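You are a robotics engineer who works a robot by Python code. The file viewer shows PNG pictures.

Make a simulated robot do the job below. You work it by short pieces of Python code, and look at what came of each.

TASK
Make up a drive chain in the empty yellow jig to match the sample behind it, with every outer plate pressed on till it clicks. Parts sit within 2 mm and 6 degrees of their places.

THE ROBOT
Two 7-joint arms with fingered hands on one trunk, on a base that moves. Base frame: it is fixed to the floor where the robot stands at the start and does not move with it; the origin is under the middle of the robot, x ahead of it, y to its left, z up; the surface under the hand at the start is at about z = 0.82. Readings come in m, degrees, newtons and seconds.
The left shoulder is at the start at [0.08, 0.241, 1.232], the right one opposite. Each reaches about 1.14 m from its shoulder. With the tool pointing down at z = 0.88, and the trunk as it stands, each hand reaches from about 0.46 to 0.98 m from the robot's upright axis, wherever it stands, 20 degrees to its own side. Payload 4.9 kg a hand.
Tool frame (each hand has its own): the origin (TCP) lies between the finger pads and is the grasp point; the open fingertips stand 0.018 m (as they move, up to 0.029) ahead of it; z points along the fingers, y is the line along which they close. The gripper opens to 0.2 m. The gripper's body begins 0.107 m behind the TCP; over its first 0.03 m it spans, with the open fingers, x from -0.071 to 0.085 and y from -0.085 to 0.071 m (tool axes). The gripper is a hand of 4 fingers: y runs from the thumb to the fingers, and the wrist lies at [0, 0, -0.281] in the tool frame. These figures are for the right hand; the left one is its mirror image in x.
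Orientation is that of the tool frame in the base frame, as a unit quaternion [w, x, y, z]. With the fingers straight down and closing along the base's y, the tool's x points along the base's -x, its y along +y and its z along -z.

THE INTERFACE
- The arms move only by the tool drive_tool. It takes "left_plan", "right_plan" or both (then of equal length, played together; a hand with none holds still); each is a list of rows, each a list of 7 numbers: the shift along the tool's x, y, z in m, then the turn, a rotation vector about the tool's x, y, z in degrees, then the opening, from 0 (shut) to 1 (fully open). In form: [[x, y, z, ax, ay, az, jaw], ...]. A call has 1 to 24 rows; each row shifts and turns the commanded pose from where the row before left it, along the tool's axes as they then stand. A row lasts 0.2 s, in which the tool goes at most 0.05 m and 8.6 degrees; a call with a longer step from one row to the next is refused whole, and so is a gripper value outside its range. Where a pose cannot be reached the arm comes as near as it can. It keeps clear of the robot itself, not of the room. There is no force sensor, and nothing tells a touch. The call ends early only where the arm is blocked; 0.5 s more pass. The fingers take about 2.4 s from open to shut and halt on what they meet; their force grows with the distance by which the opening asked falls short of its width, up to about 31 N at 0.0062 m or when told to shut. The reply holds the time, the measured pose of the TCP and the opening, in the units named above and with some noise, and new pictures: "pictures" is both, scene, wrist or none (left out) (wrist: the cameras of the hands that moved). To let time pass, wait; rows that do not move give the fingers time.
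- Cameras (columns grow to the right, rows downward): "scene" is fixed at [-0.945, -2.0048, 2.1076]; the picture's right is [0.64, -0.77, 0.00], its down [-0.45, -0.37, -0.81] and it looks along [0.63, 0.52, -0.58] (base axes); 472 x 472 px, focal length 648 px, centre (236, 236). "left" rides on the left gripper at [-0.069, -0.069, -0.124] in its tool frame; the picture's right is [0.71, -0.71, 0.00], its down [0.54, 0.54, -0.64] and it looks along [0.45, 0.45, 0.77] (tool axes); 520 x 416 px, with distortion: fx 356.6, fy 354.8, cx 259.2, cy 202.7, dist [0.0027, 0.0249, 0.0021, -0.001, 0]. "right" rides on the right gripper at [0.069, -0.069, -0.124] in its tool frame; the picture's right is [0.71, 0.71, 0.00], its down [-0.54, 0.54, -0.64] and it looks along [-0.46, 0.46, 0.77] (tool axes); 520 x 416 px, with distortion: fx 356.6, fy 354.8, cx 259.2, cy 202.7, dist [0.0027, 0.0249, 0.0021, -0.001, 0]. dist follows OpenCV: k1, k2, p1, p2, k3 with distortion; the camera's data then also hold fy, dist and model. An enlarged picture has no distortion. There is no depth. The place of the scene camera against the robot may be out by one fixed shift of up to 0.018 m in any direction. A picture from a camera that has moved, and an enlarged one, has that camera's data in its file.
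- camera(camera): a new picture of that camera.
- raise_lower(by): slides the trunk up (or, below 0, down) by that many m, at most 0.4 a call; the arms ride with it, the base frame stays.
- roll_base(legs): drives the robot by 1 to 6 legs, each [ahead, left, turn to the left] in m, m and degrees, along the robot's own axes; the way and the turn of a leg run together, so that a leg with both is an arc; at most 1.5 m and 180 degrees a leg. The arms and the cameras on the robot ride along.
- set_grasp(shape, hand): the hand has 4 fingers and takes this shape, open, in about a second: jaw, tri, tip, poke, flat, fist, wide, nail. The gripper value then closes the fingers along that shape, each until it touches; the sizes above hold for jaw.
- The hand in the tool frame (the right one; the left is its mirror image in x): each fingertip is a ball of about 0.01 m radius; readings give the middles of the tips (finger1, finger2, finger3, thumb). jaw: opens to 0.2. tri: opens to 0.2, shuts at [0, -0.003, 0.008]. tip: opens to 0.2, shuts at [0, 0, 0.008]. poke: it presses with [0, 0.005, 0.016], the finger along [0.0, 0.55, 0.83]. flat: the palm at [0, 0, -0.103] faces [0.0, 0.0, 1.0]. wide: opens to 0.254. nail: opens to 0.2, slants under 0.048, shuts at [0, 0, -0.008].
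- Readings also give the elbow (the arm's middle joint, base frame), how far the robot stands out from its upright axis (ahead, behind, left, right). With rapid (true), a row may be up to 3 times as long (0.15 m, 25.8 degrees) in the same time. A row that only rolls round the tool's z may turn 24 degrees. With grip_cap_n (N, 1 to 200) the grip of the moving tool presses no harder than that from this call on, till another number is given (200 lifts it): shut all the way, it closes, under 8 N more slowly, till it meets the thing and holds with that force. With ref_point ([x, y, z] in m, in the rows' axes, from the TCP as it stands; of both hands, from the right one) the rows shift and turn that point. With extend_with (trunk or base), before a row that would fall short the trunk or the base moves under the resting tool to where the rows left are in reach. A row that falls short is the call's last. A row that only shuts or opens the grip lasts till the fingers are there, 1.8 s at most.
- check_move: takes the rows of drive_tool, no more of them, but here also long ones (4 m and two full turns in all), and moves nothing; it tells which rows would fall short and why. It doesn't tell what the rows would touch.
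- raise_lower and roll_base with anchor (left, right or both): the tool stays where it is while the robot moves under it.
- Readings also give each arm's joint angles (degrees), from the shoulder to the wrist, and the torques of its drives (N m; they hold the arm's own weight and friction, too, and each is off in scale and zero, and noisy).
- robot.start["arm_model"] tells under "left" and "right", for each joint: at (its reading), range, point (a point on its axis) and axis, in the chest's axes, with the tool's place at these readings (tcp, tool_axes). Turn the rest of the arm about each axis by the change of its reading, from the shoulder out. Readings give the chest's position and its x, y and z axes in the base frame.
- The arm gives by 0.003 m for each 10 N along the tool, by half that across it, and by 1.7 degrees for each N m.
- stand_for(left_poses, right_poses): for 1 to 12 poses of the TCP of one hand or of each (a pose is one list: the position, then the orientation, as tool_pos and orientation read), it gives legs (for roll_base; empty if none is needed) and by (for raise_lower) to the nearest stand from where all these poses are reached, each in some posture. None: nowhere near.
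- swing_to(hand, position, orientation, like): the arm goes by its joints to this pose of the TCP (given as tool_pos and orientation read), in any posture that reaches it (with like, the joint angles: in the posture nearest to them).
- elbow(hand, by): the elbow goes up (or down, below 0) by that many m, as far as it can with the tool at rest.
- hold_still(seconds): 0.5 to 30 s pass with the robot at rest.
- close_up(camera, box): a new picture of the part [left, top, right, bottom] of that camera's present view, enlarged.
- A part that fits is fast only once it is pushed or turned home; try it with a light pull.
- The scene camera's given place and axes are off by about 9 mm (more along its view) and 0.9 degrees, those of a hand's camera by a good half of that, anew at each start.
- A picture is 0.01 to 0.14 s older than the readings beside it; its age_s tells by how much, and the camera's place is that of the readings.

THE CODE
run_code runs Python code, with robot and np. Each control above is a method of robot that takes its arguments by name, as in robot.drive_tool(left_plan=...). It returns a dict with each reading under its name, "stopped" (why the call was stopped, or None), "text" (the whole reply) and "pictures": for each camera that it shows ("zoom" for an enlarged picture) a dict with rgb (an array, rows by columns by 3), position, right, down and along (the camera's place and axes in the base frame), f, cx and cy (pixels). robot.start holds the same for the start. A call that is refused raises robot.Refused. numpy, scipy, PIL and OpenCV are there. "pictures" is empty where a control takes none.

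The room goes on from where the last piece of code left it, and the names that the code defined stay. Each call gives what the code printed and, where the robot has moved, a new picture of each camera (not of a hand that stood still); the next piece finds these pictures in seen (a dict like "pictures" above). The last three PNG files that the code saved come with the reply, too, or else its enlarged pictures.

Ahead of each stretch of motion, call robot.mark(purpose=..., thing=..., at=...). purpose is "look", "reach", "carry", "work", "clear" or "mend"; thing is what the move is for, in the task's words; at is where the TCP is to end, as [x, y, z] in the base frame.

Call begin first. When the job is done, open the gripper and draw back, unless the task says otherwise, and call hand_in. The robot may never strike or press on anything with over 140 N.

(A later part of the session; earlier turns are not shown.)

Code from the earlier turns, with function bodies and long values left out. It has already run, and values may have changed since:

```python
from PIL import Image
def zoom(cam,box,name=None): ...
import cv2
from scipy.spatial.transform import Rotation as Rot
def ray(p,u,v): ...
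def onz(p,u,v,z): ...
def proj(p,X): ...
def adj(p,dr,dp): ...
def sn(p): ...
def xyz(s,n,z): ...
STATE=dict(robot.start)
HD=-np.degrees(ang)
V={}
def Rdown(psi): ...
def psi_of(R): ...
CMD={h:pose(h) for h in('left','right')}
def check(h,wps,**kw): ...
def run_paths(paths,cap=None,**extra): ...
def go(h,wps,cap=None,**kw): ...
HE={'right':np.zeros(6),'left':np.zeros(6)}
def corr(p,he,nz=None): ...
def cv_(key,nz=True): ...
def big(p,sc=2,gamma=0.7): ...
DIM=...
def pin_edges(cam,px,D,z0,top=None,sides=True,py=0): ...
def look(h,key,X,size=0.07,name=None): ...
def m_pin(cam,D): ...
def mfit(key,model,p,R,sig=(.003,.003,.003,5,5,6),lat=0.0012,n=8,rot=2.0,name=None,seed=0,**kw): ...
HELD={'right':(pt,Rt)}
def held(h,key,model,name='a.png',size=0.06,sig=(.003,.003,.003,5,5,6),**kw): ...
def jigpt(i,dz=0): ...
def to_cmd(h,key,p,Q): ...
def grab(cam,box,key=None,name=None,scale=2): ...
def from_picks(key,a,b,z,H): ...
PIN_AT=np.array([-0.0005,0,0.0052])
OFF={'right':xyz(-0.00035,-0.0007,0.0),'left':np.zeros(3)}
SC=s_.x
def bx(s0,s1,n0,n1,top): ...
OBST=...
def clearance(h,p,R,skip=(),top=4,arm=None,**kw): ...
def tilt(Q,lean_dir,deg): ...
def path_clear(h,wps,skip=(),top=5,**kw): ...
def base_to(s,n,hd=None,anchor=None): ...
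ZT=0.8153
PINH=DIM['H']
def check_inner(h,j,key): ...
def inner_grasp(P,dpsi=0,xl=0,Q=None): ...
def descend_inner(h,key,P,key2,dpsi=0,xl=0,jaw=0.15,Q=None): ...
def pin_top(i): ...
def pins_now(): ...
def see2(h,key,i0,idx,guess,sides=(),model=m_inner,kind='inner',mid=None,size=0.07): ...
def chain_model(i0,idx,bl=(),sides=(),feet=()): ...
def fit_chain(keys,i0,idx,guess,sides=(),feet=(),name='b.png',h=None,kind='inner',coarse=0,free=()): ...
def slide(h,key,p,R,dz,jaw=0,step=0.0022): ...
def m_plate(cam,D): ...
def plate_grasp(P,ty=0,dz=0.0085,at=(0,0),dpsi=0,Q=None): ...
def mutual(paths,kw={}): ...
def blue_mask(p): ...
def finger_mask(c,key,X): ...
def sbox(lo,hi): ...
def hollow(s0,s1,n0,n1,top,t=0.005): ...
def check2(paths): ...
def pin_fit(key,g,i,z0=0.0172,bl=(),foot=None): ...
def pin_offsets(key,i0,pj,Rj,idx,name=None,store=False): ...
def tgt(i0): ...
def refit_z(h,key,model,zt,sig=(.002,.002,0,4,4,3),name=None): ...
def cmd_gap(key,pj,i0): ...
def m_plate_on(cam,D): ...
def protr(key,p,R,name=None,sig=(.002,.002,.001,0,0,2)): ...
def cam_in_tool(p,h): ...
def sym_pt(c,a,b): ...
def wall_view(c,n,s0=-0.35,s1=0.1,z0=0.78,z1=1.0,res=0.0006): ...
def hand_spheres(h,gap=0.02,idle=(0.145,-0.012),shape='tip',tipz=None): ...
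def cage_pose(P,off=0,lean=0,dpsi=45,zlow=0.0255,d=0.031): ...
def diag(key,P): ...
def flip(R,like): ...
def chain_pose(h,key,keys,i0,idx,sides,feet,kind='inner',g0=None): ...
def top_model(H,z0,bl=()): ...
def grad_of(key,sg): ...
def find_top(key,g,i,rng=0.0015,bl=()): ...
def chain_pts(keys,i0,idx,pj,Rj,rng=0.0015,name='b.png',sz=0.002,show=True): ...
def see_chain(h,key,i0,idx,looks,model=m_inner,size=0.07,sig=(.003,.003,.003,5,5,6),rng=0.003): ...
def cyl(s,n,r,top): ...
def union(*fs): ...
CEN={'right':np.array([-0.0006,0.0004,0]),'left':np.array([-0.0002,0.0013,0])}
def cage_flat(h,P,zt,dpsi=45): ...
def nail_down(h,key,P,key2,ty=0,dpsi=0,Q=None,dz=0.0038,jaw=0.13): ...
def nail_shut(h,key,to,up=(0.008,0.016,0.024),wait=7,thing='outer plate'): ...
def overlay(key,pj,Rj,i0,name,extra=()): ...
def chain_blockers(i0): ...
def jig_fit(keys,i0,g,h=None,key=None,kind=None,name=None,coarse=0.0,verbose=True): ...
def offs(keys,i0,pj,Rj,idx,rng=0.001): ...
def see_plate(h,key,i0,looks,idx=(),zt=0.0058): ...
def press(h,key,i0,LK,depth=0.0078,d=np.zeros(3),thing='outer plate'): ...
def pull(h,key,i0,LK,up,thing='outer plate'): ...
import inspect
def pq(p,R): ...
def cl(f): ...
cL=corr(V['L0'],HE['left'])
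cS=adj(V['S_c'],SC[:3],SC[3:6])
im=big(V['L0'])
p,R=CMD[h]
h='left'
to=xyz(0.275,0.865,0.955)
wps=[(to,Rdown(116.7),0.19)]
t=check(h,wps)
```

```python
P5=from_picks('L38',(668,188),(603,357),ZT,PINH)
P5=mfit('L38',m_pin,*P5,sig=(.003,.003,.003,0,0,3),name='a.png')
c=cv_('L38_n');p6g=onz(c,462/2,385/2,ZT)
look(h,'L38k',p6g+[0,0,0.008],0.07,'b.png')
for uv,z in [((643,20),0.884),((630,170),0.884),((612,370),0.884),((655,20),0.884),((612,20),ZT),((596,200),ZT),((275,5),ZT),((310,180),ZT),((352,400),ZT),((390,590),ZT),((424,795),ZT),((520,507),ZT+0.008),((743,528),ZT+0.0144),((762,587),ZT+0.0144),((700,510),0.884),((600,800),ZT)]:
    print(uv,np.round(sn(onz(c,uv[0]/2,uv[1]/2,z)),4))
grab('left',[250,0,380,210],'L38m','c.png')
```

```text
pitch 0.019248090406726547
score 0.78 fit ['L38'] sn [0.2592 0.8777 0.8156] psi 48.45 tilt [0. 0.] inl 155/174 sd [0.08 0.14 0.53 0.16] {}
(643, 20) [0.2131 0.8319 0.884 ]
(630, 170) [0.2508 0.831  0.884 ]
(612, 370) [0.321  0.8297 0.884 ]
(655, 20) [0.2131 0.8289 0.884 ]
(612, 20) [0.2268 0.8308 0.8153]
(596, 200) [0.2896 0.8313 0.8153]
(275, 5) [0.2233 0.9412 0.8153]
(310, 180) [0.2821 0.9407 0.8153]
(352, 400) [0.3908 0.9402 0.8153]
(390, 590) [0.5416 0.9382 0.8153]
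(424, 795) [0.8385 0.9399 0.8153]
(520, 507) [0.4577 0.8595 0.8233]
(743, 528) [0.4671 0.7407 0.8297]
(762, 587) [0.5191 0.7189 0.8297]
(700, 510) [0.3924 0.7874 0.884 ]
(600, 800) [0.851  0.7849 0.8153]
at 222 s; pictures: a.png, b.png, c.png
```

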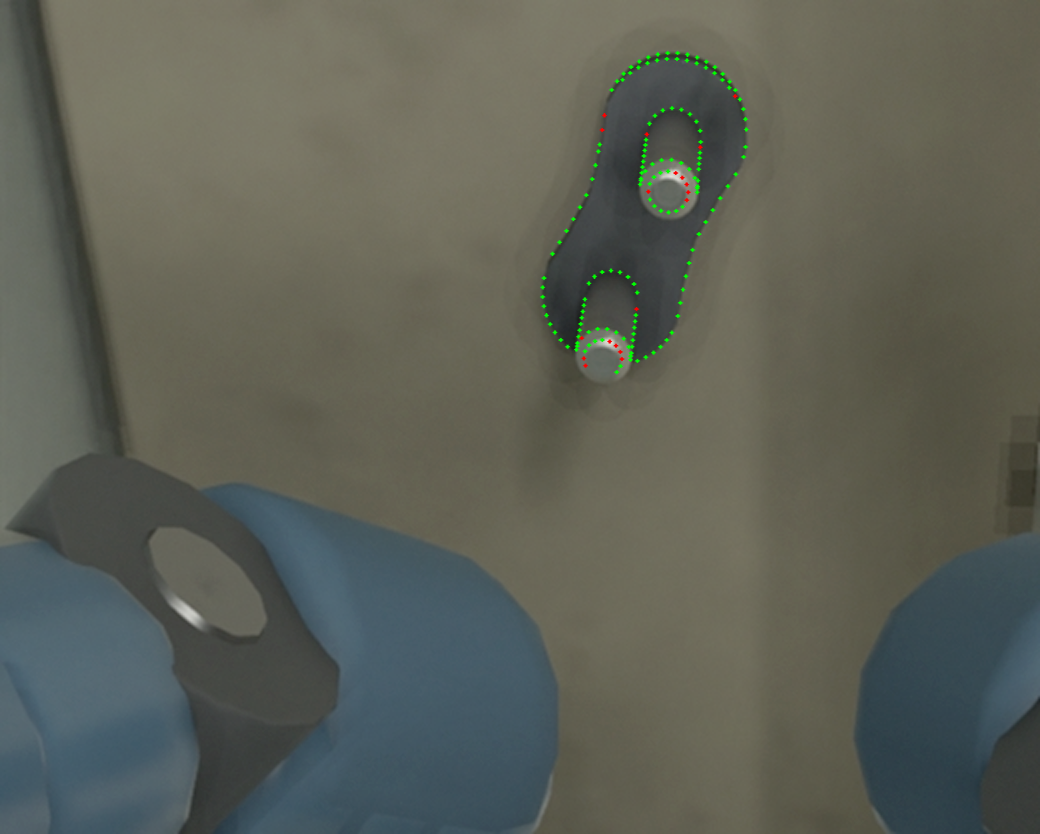

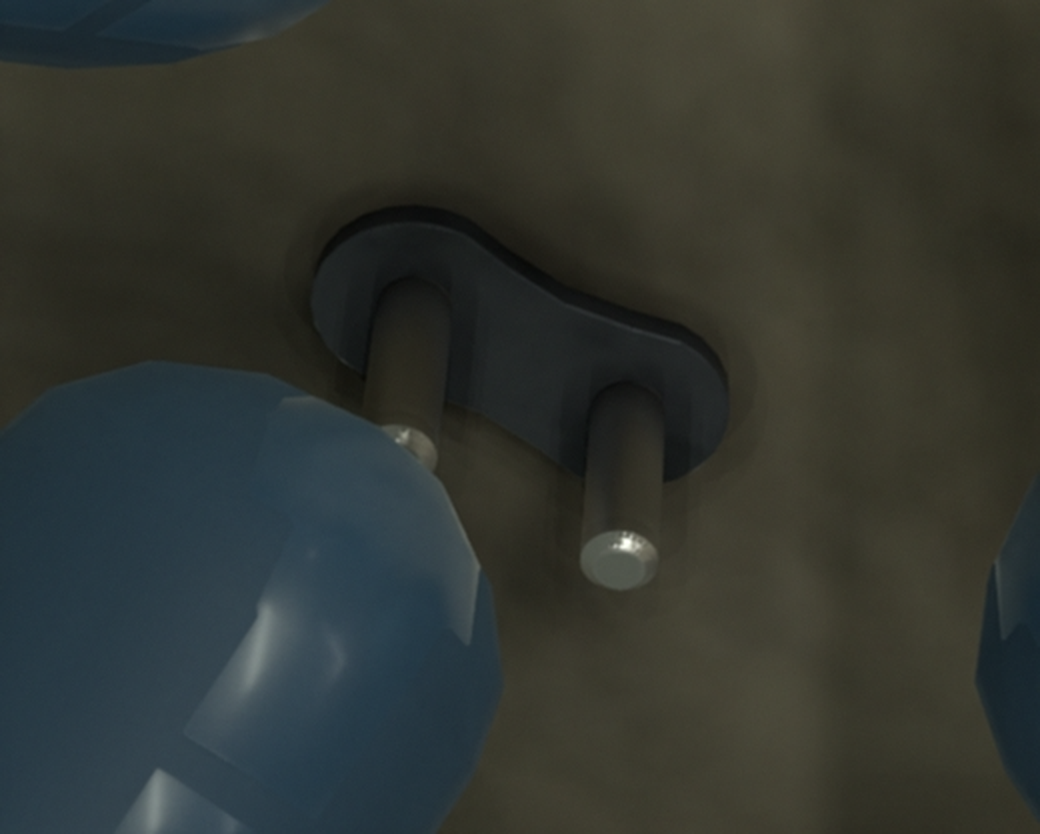

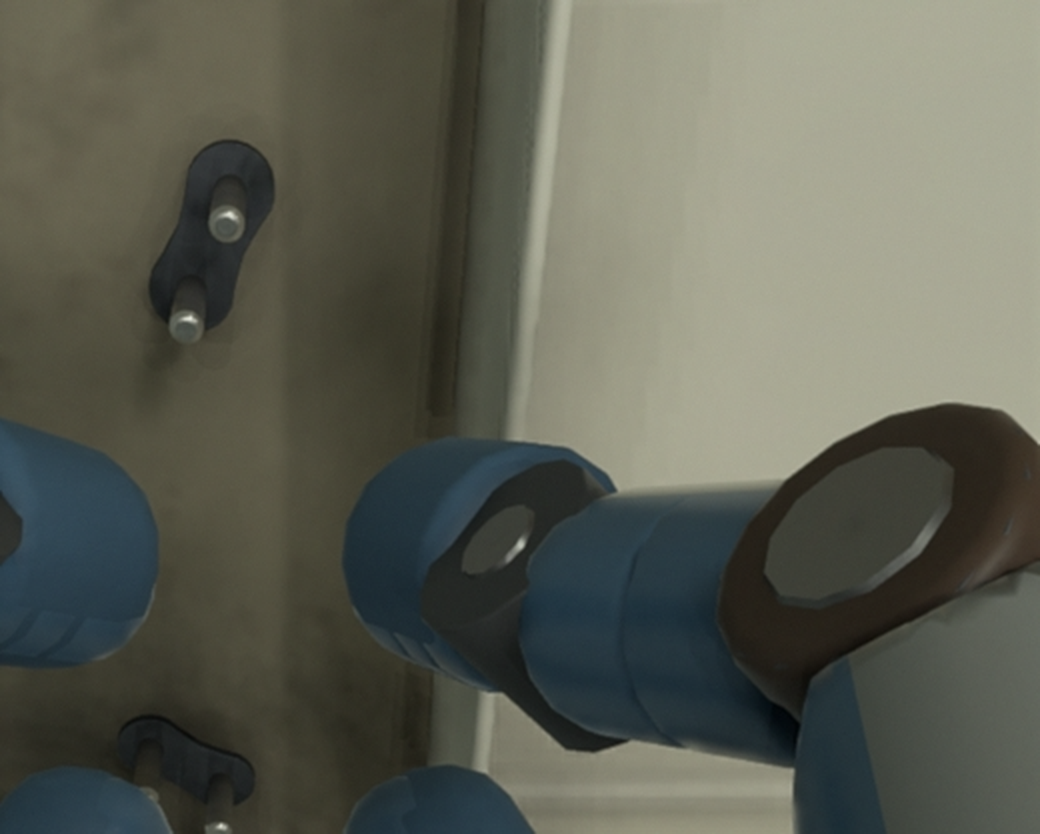

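```python
P6=from_picks('L38k',(402,452),(620,567),ZT,PINH)
P6=mfit('L38k',m_pin,*P6,sig=(.003,.003,.002,0,0,3),name='a.png')
look(h,'L38q',xyz(0.49,0.73,0.825),0.13,'b.png')
print(STATE['left_fingertips'],PIN_AT,CEN,OFF)
OBST['wall']=sbox([-3,0.9485,0],[3,1.5,3])
TR=dict(n1=0.832)
def set_tray(dn): OBST['white']=hollow(0.121,0.395,0.488+dn,0.832+dn,0.884)
set_tray(-0.030);OBST['bear2']=cyl(0.458,0.86,0.021,0.826)
def pin_cage(P,psi,lean=0,ldir=180,hz=0.0168,off=(0,0)):
    Q=tilt(Rdown(psi),ldir,lean);mid=P[0]+xyz(off[0],off[1],hz)
    return mid-Q@np.array([0.0004,0.001,0.0115]),Q
for psi,lean,gap in [(93.5,3,0.021),(100,3,0.023),(100,0,0.023),(108,2,0.027),(116.7,0,0.03)]:
    print('P5',psi,lean,clearance(h,*pin_cage(P5,psi,lean),gap=gap,shape='jaw'))
for psi,lean,gap in [(85,12,0.023),(100,9,0.027),(108,9,0.03),(116.7,7,0.03),(125,7,0.03)]:
    print('P6',psi,lean,clearance(h,*pin_cage(P6,psi,lean),gap=gap,shape='jaw'))
```

```text
pitch 0.019273940666944968
score 0.68 fit ['L38k'] sn [0.3792 0.8873 0.8161] psi 129.35 tilt [0. 0.] inl 152/169 sd [0.14 0.29 0.42 0.2 ] {}
[[-0.0288, -0.0001, 0.0079], [-0.0002, 0.0283, 0.0077], [0.0286, -0.0003, 0.0082], [-0.0001, -0.0287, 0.0083]] [-0.0005  0.      0.0052] {'right': array([-0.0006,  0.0004,  0.    ]), 'left': array([-0.0002,  0.0013,  0.    ])} {'right': array([-0.00077453, -0.00011228,  0.        ]), 'left': array([-0.00040855, -0.00123413,  0.        ])}
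P5 93.5 3 white 1 wall 3 table 4 spacer 99
P5 100 3 white 3 table 4 wall 5 spacer 101
P5 100 0 wall 2 table 5 white 6 spacer 101
P5 108 2 table 4 wall 6 white 6 spacer 106
P5 116.7 0 table 5 wall 9 white 14 spacer 112
P6 85 12 white -1 wall -1 table 1 bear2 25
P6 100 9 wall -0 table 2 white 5 bear2 24
P6 108 9 table 2 wall 3 white 9 bear2 24
P6 116.7 7 table 3 wall 7 white 17 bear2 27
P6 125 7 wall 1 table 3 white 18 bear2 30
at 222 s; pictures: a.png, b.png
```

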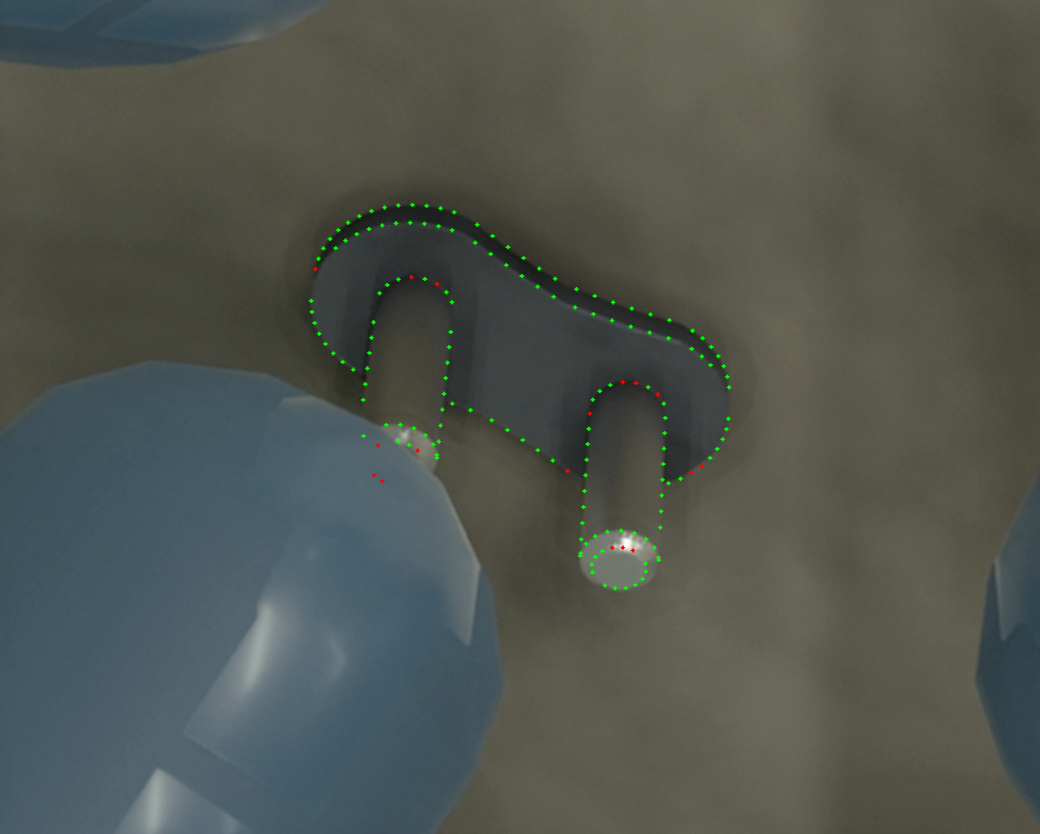

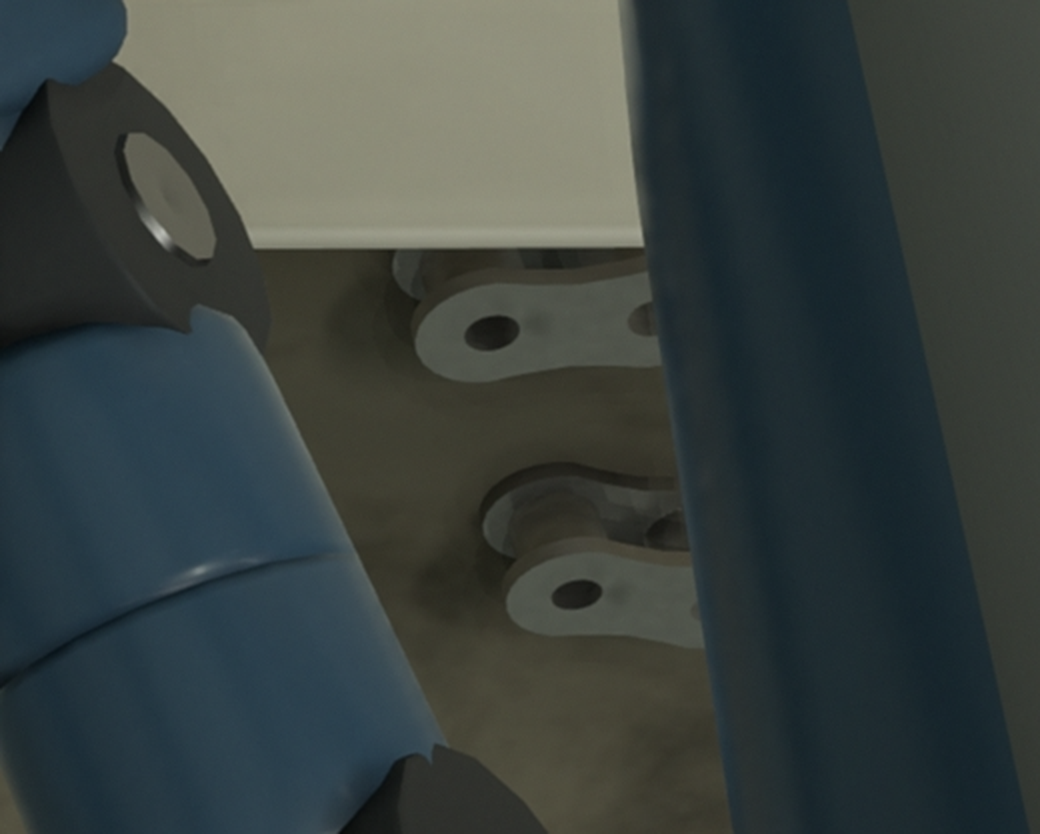

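```python
set_tray(0)
Q=Rdown(116.7);a=xyz(0.259,0.874,0.8835)
print(clearance(h,a,Q,gap=0.032,shape='jaw'))
for n in (0.874,0.87,0.866,0.862): print(n,clearance(h,xyz(0.259,n,0.8835),Q,gap=0.032,shape='jaw',top=2))
wps=[(xyz(0.259,0.874,0.915),Q,0.16,0.02),(a,Q,0.16,0.012)]
print(path_clear(h,wps,shape='jaw'));print(check(h,wps))
```

```text
white 4 wall 12 table 44 spacer 128
0.874 white 4 wall 12
0.87 white 1 wall 16
0.866 white -3 wall 20
0.862 white -7 wall 24
7 rows; white 4 wall 12 spacer 128 bear2 151 bear 168
every row is in reach
left fingertips at the last pose, as now bent (base frame): [[0.925, -0.055, 0.876], [0.937, -0.017, 0.876], [0.899, -0.004, 0.876], [0.886, -0.042, 0.876]]
at 222 s; pictures: scene
```

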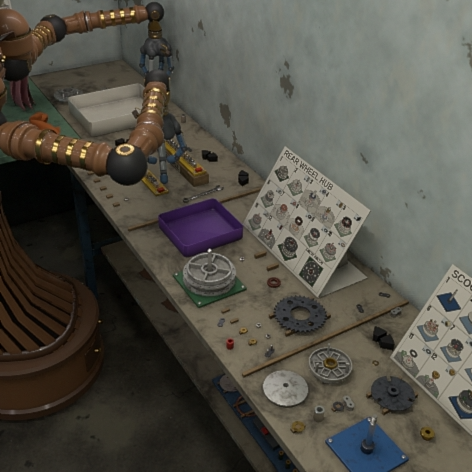

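```python
V['S_t0']=zoom('scene',[50,70,170,150])
robot.mark(purpose='work',thing='slide the white tray 3 cm aside to make room at the pin links',at=list(xyz(0.259,0.838,0.8835)))
a=xyz(0.259,0.875,0.8835)
wps=[(xyz(0.259,0.875,0.915),Q,0.16,0.02),(a,Q,0.16,0.012),(xyz(0.259,0.859,0.8835),Q,0.16,0.005)]
r=go(h,wps,cap=12);print(r['left_fingertips'],r['left_joint torques'])
look(h,'L39',P5[0]+[0,0,0.01],0.07,'a.png')
Image.fromarray(big(V['L39_n'])).save('b.png')
V['S_t1']=zoom('scene',[50,70,170,150])
Image.fromarray(np.hstack([V['S_t0']['rgb'],V['S_t1']['rgb']])).save('c.png')
```

```text
left t 224.6 sn [0.2593 0.8608 0.8843] err mm [ 1.8 -0.3  0.8] deg [ 0.26 -0.02  0.05] gap 0.0323 j [85.1, 80.1, -85.8, 83.2, 79.3, -92.8, 67.1]
[[-0.0261, 0.0002, 0.0077], [-0.0001, 0.025, 0.0068], [0.0263, 0.001, 0.0079], [-0.0001, -0.0258, 0.0086]] [-0.57, 32.81, 15.93, 3.49, 0.34, -0.25, -0.08]
at 225 s; pictures: scene, left, a.png, b.png, c.png
```

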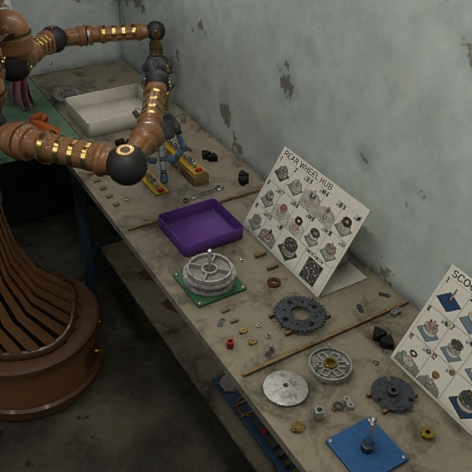

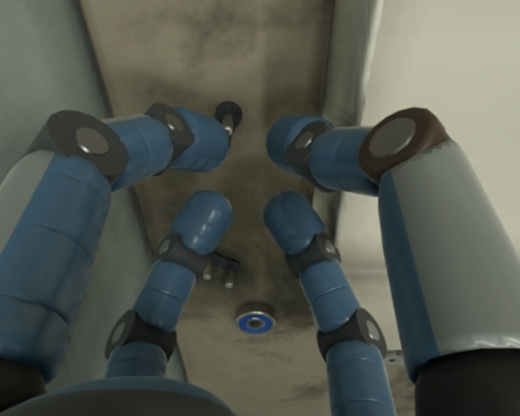

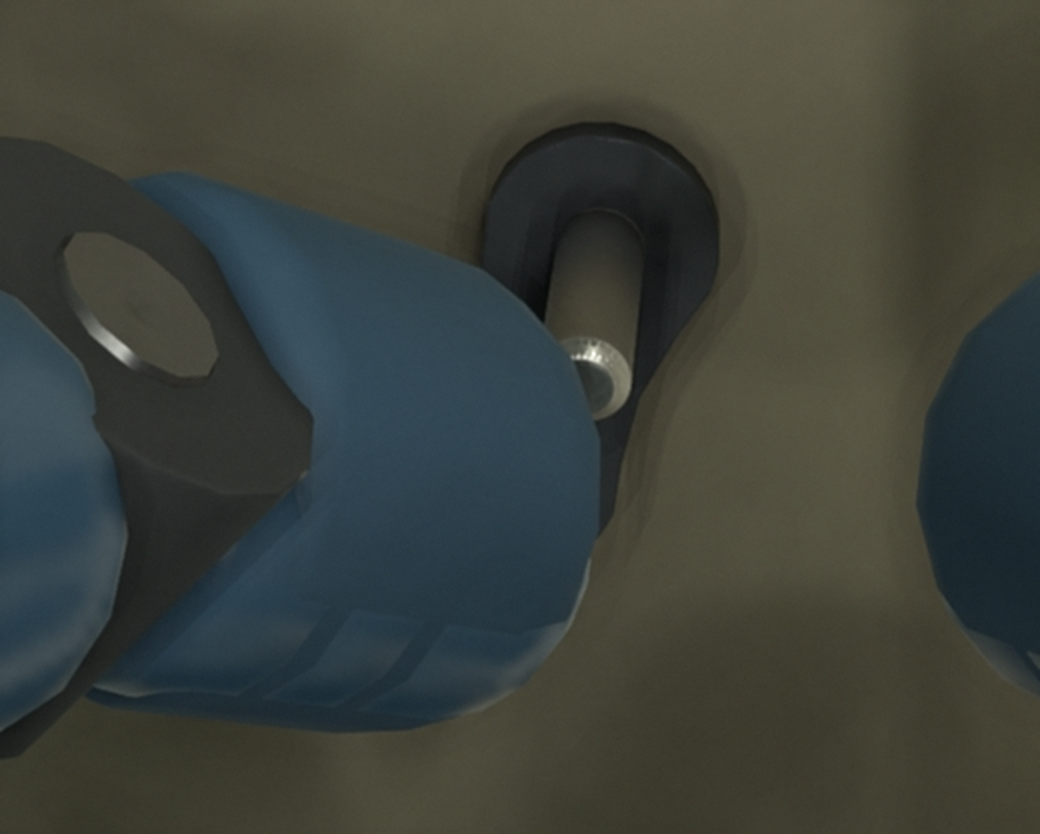

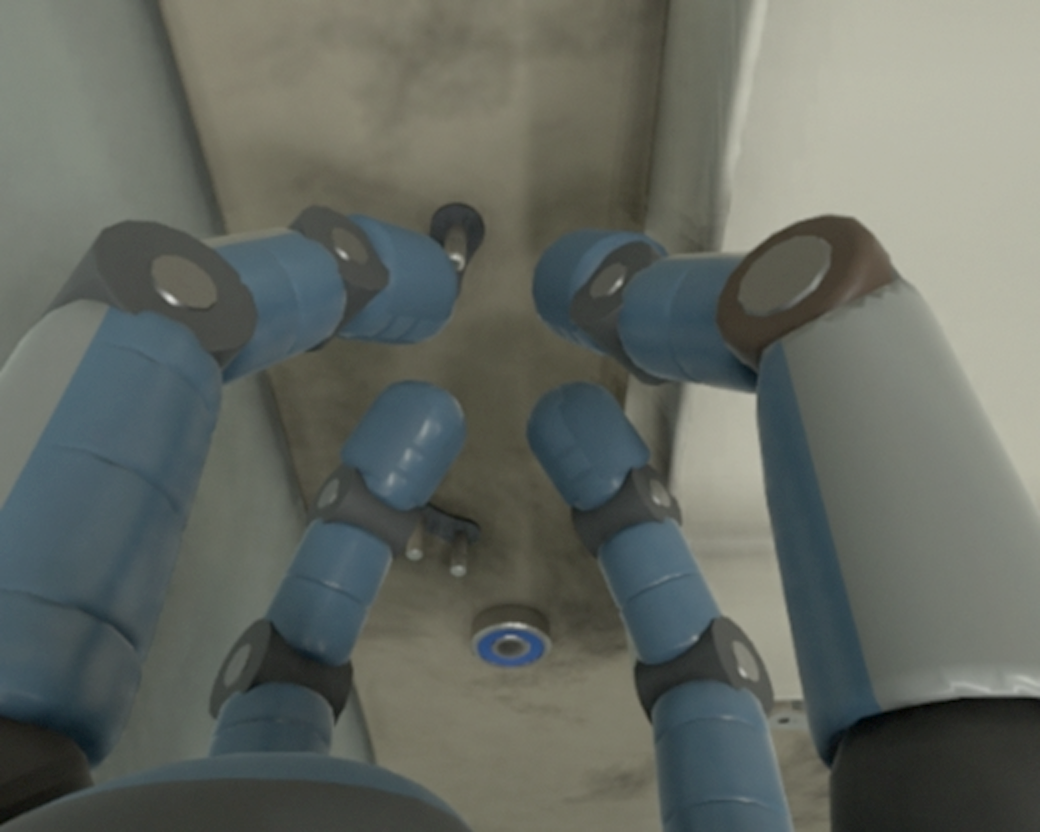

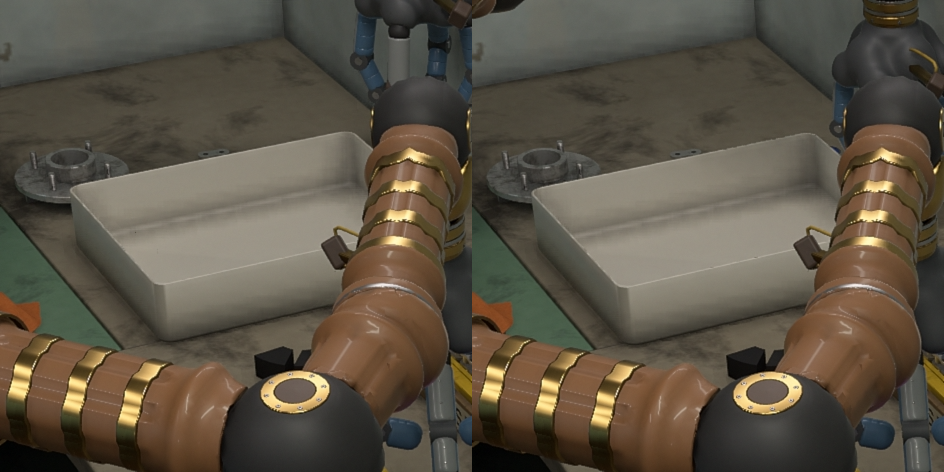

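```python
c=cv_('L39_n')
for uv,z in [((752,5),0.884),((724,170),0.884),((672,470),0.884),((667,5),ZT),((648,200),ZT),((626,400),ZT),((160,5),ZT),((225,235),ZT)]:
    print(uv,np.round(sn(onz(c,uv[0]/2,uv[1]/2,z)),4))
```

```text
(752, 5) [0.18   0.8195 0.884 ]
(724, 170) [0.206  0.8188 0.884 ]
(672, 470) [0.2818 0.8174 0.884 ]
(667, 5) [0.1926 0.8193 0.8153]
(648, 200) [0.2418 0.8179 0.8153]
(626, 400) [0.3158 0.8167 0.8153]
(160, 5) [0.1934 0.9399 0.8153]
(225, 235) [0.2528 0.9404 0.8153]
at 225 s; pictures: none, as the robot has not moved
```

```python
set_tray(-0.0315)
gp,gQ=pin_cage(P5,99,2,hz=0.0158)
print(clearance(h,gp,gQ,gap=0.024,shape='jaw'))
r=go(h,[(xyz(0.259,0.841,0.8835),Q,0.16,0.006)])
hov=gp-gQ[:,2]*0.024
wps=[(xyz(0.259,0.865,0.881),Rot.from_matrix([Q,gQ]).mean().as_matrix(),0.14,0.015),(hov,gQ,0.12,0.010)]
print(path_clear(h,wps,shape='jaw'));print(check(h,wps))
robot.mark(purpose='reach',thing='pin link',at=list(gp))
r=go(h,wps)
look(h,'L40',P5[0]+[0,0,0.01],0.06)
P5=mfit('L40',m_pin,*P5,sig=(.003,.003,.003,0,0,3),name='a.png');diag('L40',P5)
Image.fromarray(big(V['L40_n'])).save('b.png')
```

```text
wall 3 table 3 white 4 spacer 100
left t 226.0 sn [0.2579 0.8426 0.8839] err mm [ 1.2 -1.6  0.4] deg [ 0.26 -0.02  0.05] gap 0.0326 j [87.3, 80.0, -86.4, 86.8, 79.4, -92.8, 68.5]
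5 rows; wall 4 white 7 spacer 110 bear2 134 bear 168
every row is in reach
left fingertips at the last pose, as now bent (base frame): [[0.918, -0.056, 0.86], [0.938, -0.026, 0.862], [0.909, -0.005, 0.859], [0.888, -0.034, 0.859]]
left t 227.5 sn [0.2586 0.8762 0.867 ] err mm [0.5 0.  0.1] deg [-0.03 -0.1   0.24] gap 0.0249 j [84.4, 80.2, -87.6, 81.7, 79.1, -88.8, 49.2]
score 0.63 fit ['L40'] sn [0.2587 0.8768 0.8163] psi 48.61 tilt [0. 0.] inl 109/138 sd [0.13 0.16 0.36 0.11] {}
in tool [ 1.19  0.58 51.44] hand axis in link axes [-0.72  0.48 39.94] yaw 50.6 up [-0.017  0.032 -0.999]
at 227 s; pictures: scene, left, a.png, b.png
```

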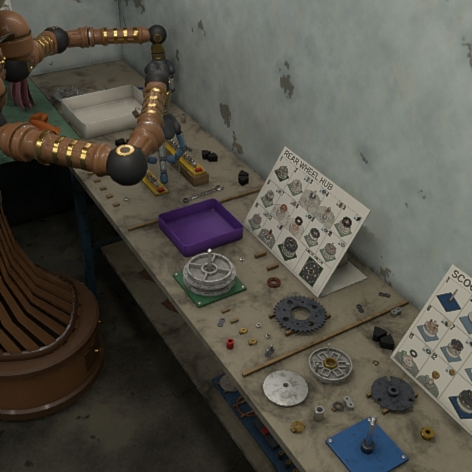

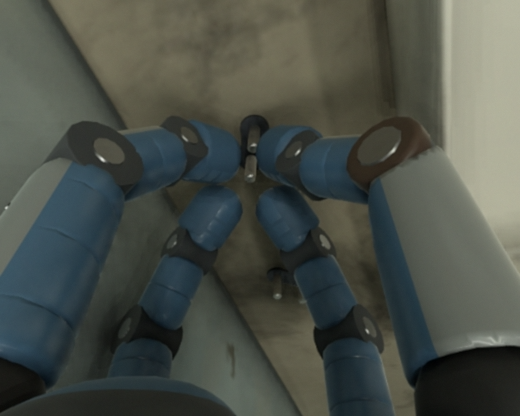

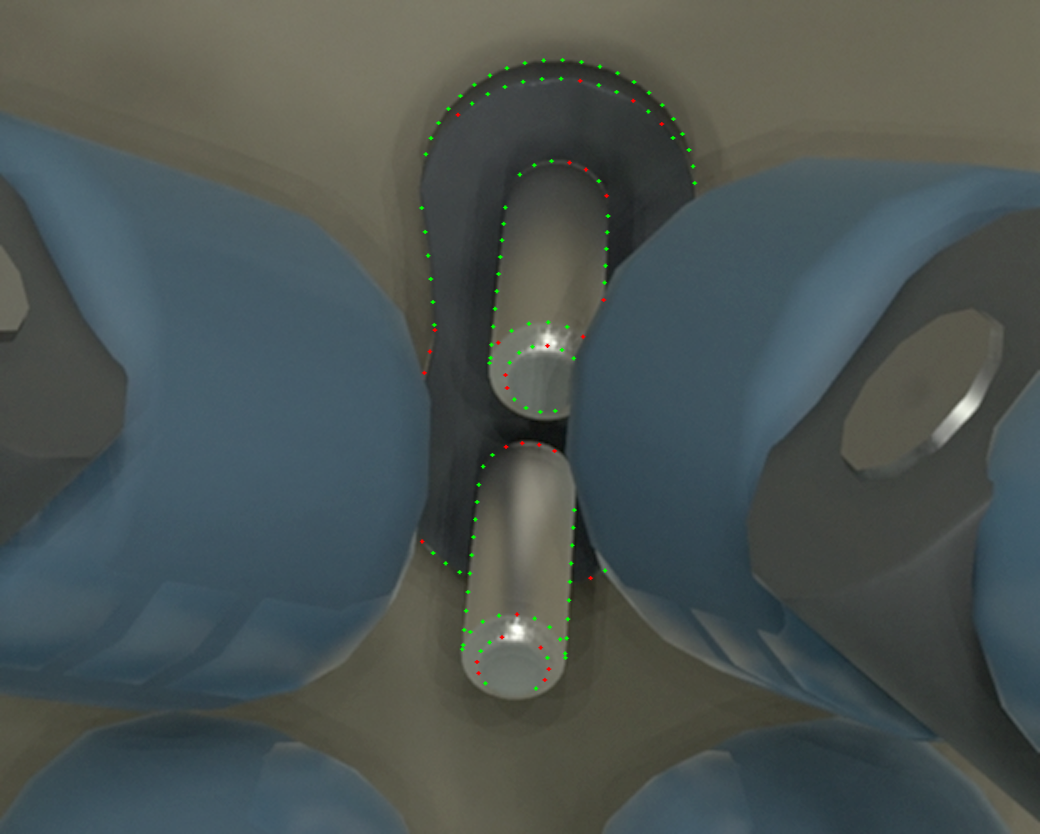

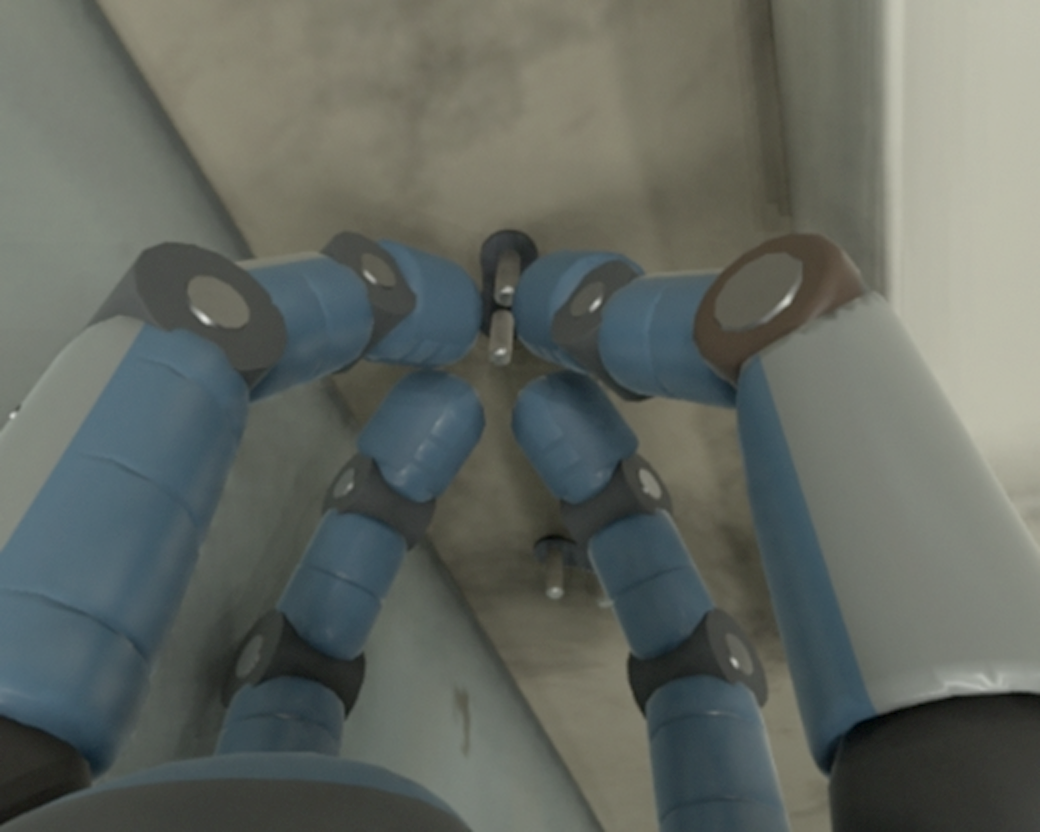

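```python
c=cv_('L40_n')
for uv,z in [((886,5),0.884),((886,250),0.884),((97,3),ZT),((240,240),ZT)]:
    print(uv,np.round(sn(onz(c,uv[0]/2,uv[1]/2,z)),4))
def cage_down(h,key,gp,gQ,jaw,n=6):
    tp,tQ=to_cmd(h,key,gp,gQ);p0=CMD[h][0];ax=-tQ[:,2];L=(p0-tp)@ax
    fr=1-(1-np.arange(1,n+1)/n)**1.4
    r=run_paths({h:[(tp+ax*L*(1-k),tQ,jaw) for k in fr]});print(r[h+'_fingertips']);return r
gp,gQ=pin_cage(P5,99,2,hz=0.0158)
cage_down(h,'L40',gp,gQ,0.12)
look(h,'L41',P5[0]+[0,0,0.01],0.06)
P5=mfit('L41',m_pin,*P5,sig=(.003,.003,.003,0,0,3),name='a.png');HELD[h]=diag('L41',P5)
Image.fromarray(big(V['L41_n'])).save('b.png')
```

```text
(886, 5) [0.1952 0.8018 0.884 ]
(886, 250) [0.2322 0.8009 0.884 ]
(97, 3) [0.1668 0.9411 0.8153]
(240, 240) [0.2255 0.942  0.8153]
left t 229.2 sn [0.259  0.877  0.8418] err mm [ 0.5 -0.  -1. ] deg [-0.02 -0.1   0.03] gap 0.0244 j [84.1, 78.4, -88.4, 80.6, 77.5, -87.6, 48.0]
[[-0.0221, 0.0004, 0.0083], [0.0003, 0.0229, 0.0081], [0.0218, 0.0002, 0.0073], [0.0002, -0.0213, 0.0078]]
score 0.65 fit ['L41'] sn [0.2599 0.8772 0.8163] psi 48.56 tilt [0. 0.] inl 124/149 sd [0.13 0.15 0.27 0.11] {}
in tool [ 0.43  0.14 26.72] hand axis in link axes [ 0.41 -0.09 15.24] yaw 50.2 up [-0.015  0.032 -0.999]
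at 229 s; pictures: scene, left, a.png, b.png
```

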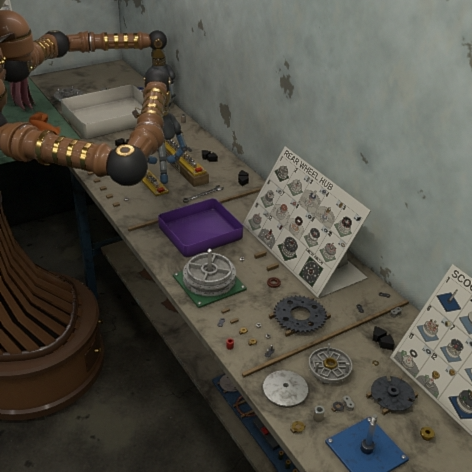

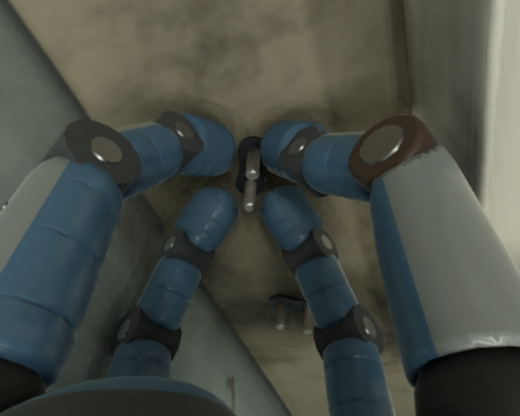

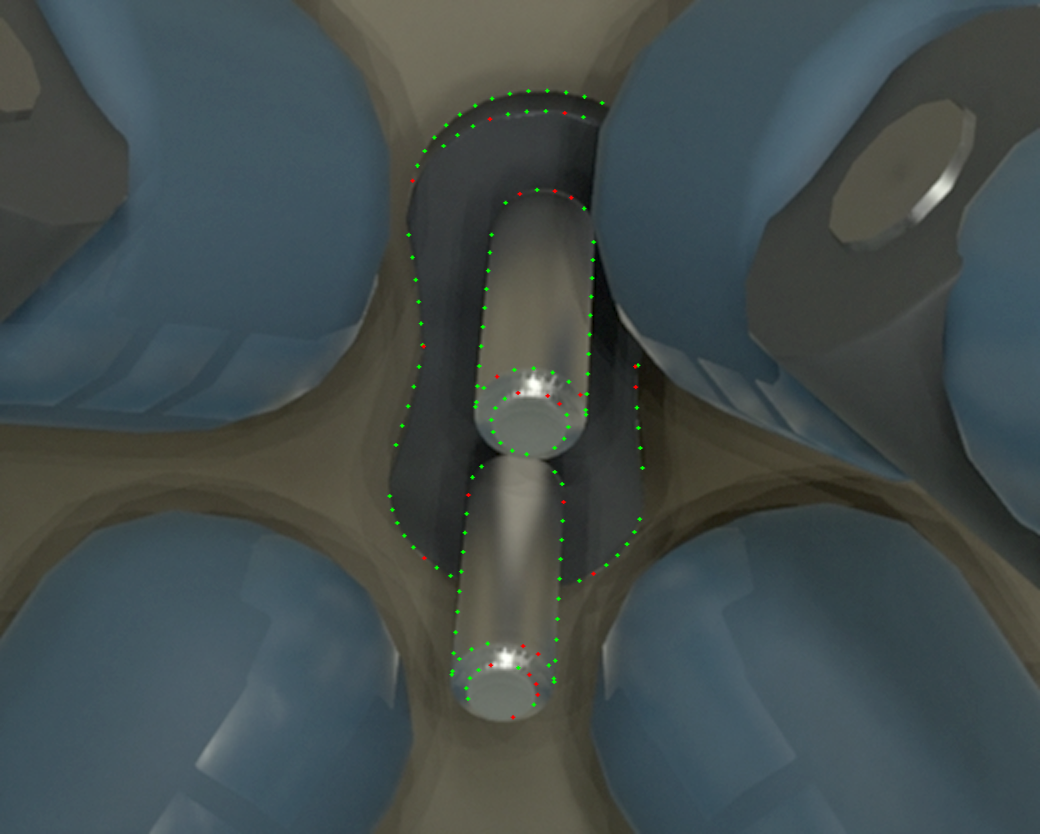

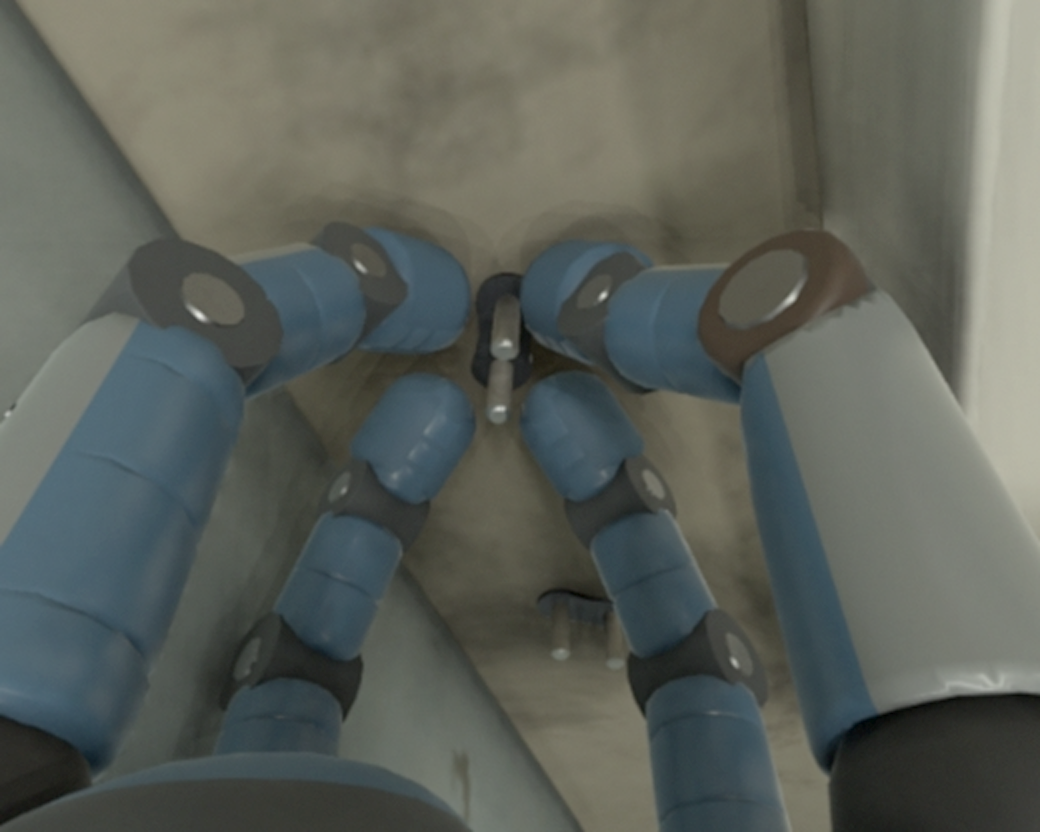

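```python
p,R=CMD[h]
r=run_paths({h:[(p,R,0)]*5},cap=5);print(r[h+'_fingertips'])
robot.mark(purpose='carry',thing='pin link',at=list(jigpt(7.5,0.027)))
ax=-R[:,2]
r=run_paths({h:[(p+ax*z,R,0) for z in(0.002,0.006,0.012,0.02,0.028)]});print(r[h+'_fingertips'])
pl,Rl=held(h,'L42',m_pin,size=0.06)
Image.fromarray(big(V['L42_n'])).save('b.png')
```

```text
left t 231.1 sn [0.2591 0.8771 0.8419] err mm [ 0.6 -0.  -0.9] deg [-0.02 -0.1   0.03] gap 0.0093 j [84.1, 78.4, -88.3, 80.5, 77.5, -87.6, 48.0]
[[-0.0103, -0.0005, 0.0066], [0.0007, 0.0118, 0.006], [0.0111, -0.0006, 0.007], [-0.0004, -0.0119, 0.0076]]
left t 232.5 sn [0.2597 0.8767 0.8716] err mm [1.3 0.4 0.9] deg [-0.02 -0.1   0.03] gap 0.0098 j [84.3, 80.3, -87.2, 81.5, 79.2, -89.1, 48.6]
[[-0.0103, -0.0005, 0.0066], [0.0001, 0.011, 0.0056], [0.0103, -0.001, 0.0062], [-0.0008, -0.0111, 0.007]]
score 0.27 fit ['L42'] sn [0.2635 0.8788 0.8383] psi 37.09 tilt [-10.9  -4.1] inl 10/13 sd [0.41 0.53 1.01 0.5  0.54 0.4 ] {}
in tool mm [ 2.88  3.97 34.36] yaw 61.4 up [ 0.138  0.161 -0.977] pin a top [ 1.35 -0.77 11.55]
at 233 s; pictures: scene, left, a.png, b.png
```

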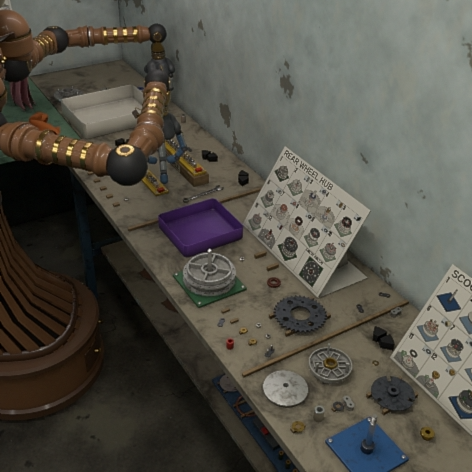

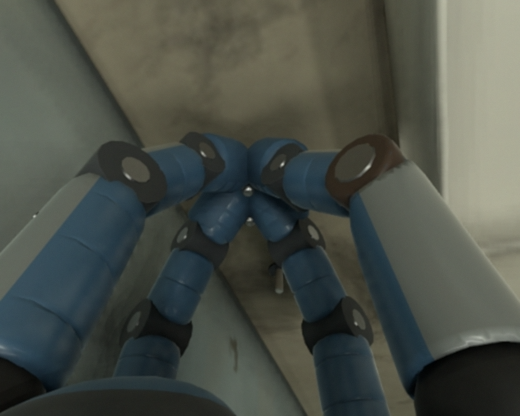

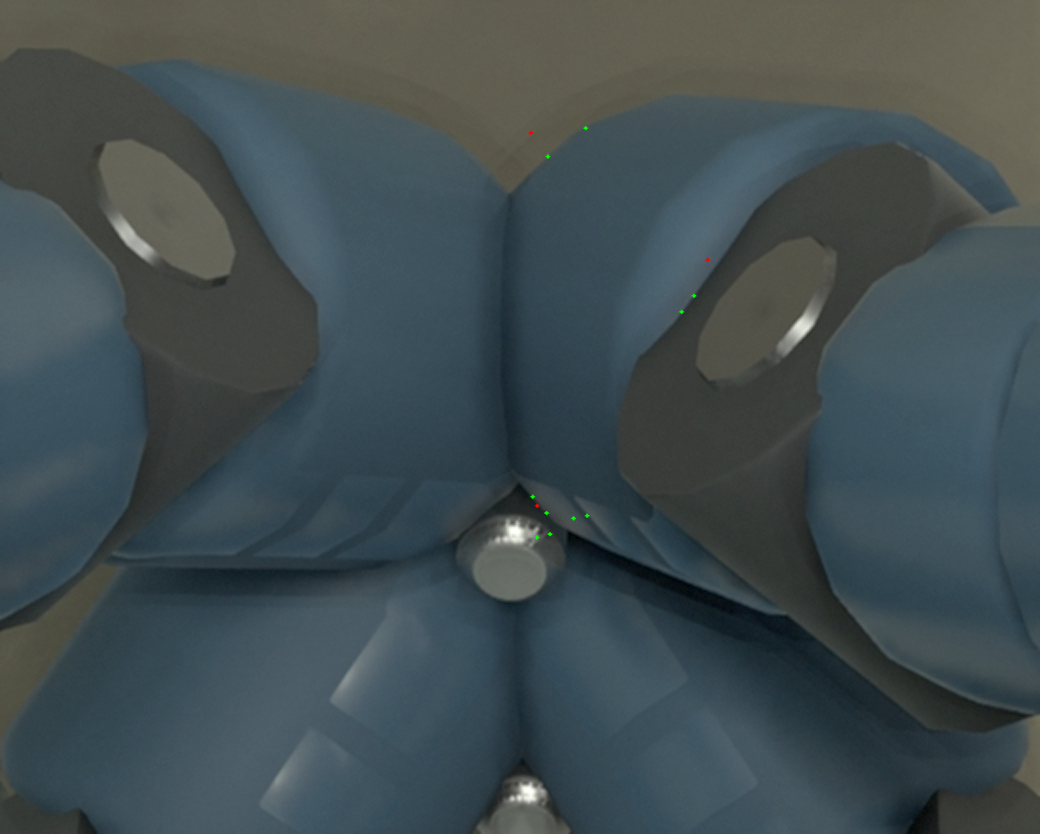

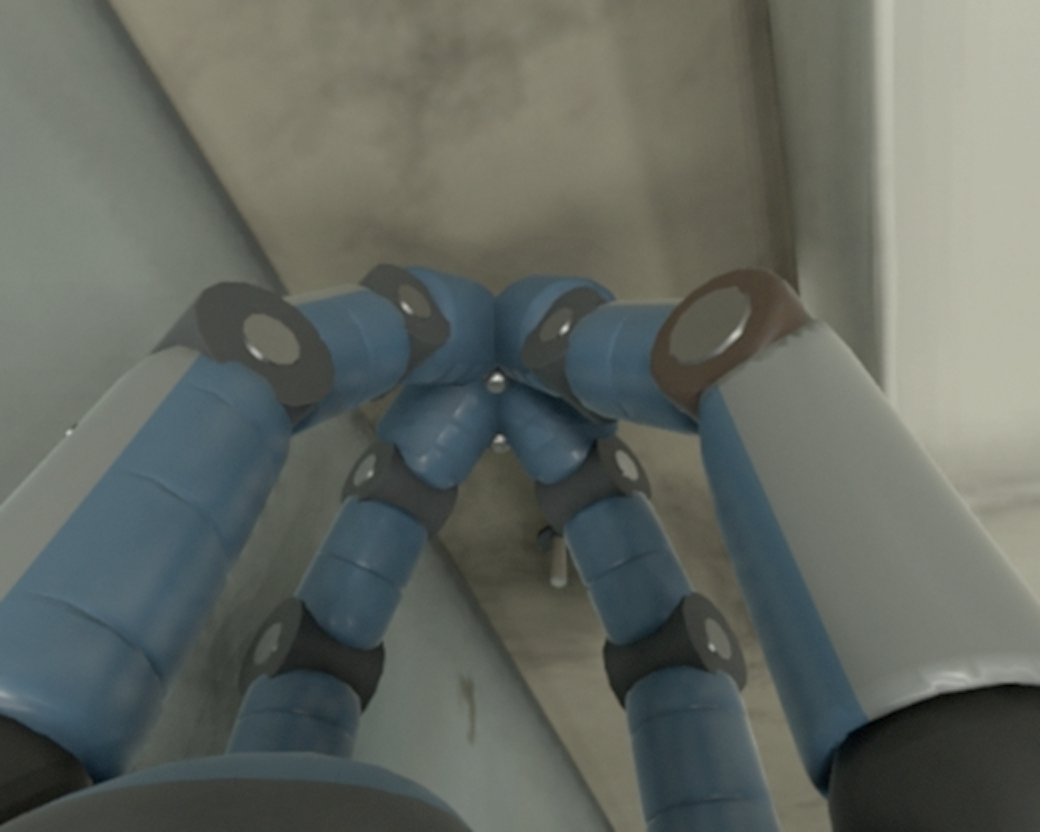

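```python
print({k:round(v*1e3,2) for k,v in DIM.items()})
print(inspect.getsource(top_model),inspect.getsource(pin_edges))
p=grab('left',[206,170,293,240],'L42k','a.png')
print(p['rgb'].shape)
```

```text
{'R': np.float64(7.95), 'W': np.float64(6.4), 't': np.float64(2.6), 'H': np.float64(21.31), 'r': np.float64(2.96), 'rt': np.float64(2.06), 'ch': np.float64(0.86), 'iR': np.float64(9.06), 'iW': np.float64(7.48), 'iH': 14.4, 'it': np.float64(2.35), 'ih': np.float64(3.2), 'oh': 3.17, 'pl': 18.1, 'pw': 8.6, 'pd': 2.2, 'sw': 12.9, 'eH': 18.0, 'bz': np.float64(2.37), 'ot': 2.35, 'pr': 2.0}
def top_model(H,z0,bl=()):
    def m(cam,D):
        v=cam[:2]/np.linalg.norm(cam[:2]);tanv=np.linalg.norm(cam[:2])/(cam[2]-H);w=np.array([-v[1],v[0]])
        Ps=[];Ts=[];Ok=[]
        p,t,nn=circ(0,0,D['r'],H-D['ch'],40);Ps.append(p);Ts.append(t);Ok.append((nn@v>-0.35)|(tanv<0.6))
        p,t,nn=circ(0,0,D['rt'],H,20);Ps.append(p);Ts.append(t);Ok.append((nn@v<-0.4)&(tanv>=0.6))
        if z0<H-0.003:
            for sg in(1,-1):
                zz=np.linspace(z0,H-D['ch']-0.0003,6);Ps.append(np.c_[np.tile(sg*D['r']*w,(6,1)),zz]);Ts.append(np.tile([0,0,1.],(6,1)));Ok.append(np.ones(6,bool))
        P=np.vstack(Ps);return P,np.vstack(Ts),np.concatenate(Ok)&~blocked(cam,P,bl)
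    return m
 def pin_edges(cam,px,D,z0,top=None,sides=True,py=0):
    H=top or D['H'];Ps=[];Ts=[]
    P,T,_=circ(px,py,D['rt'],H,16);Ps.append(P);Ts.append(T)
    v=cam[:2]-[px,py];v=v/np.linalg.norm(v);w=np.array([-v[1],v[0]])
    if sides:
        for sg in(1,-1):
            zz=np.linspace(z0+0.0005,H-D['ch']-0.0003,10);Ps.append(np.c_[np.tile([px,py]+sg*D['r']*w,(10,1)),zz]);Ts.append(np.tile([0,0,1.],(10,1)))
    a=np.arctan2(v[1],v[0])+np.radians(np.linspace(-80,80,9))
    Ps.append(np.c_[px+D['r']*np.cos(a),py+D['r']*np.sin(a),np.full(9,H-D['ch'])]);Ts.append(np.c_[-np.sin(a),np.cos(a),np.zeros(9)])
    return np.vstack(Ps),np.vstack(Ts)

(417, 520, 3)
at 233 s; pictures: a.png
```

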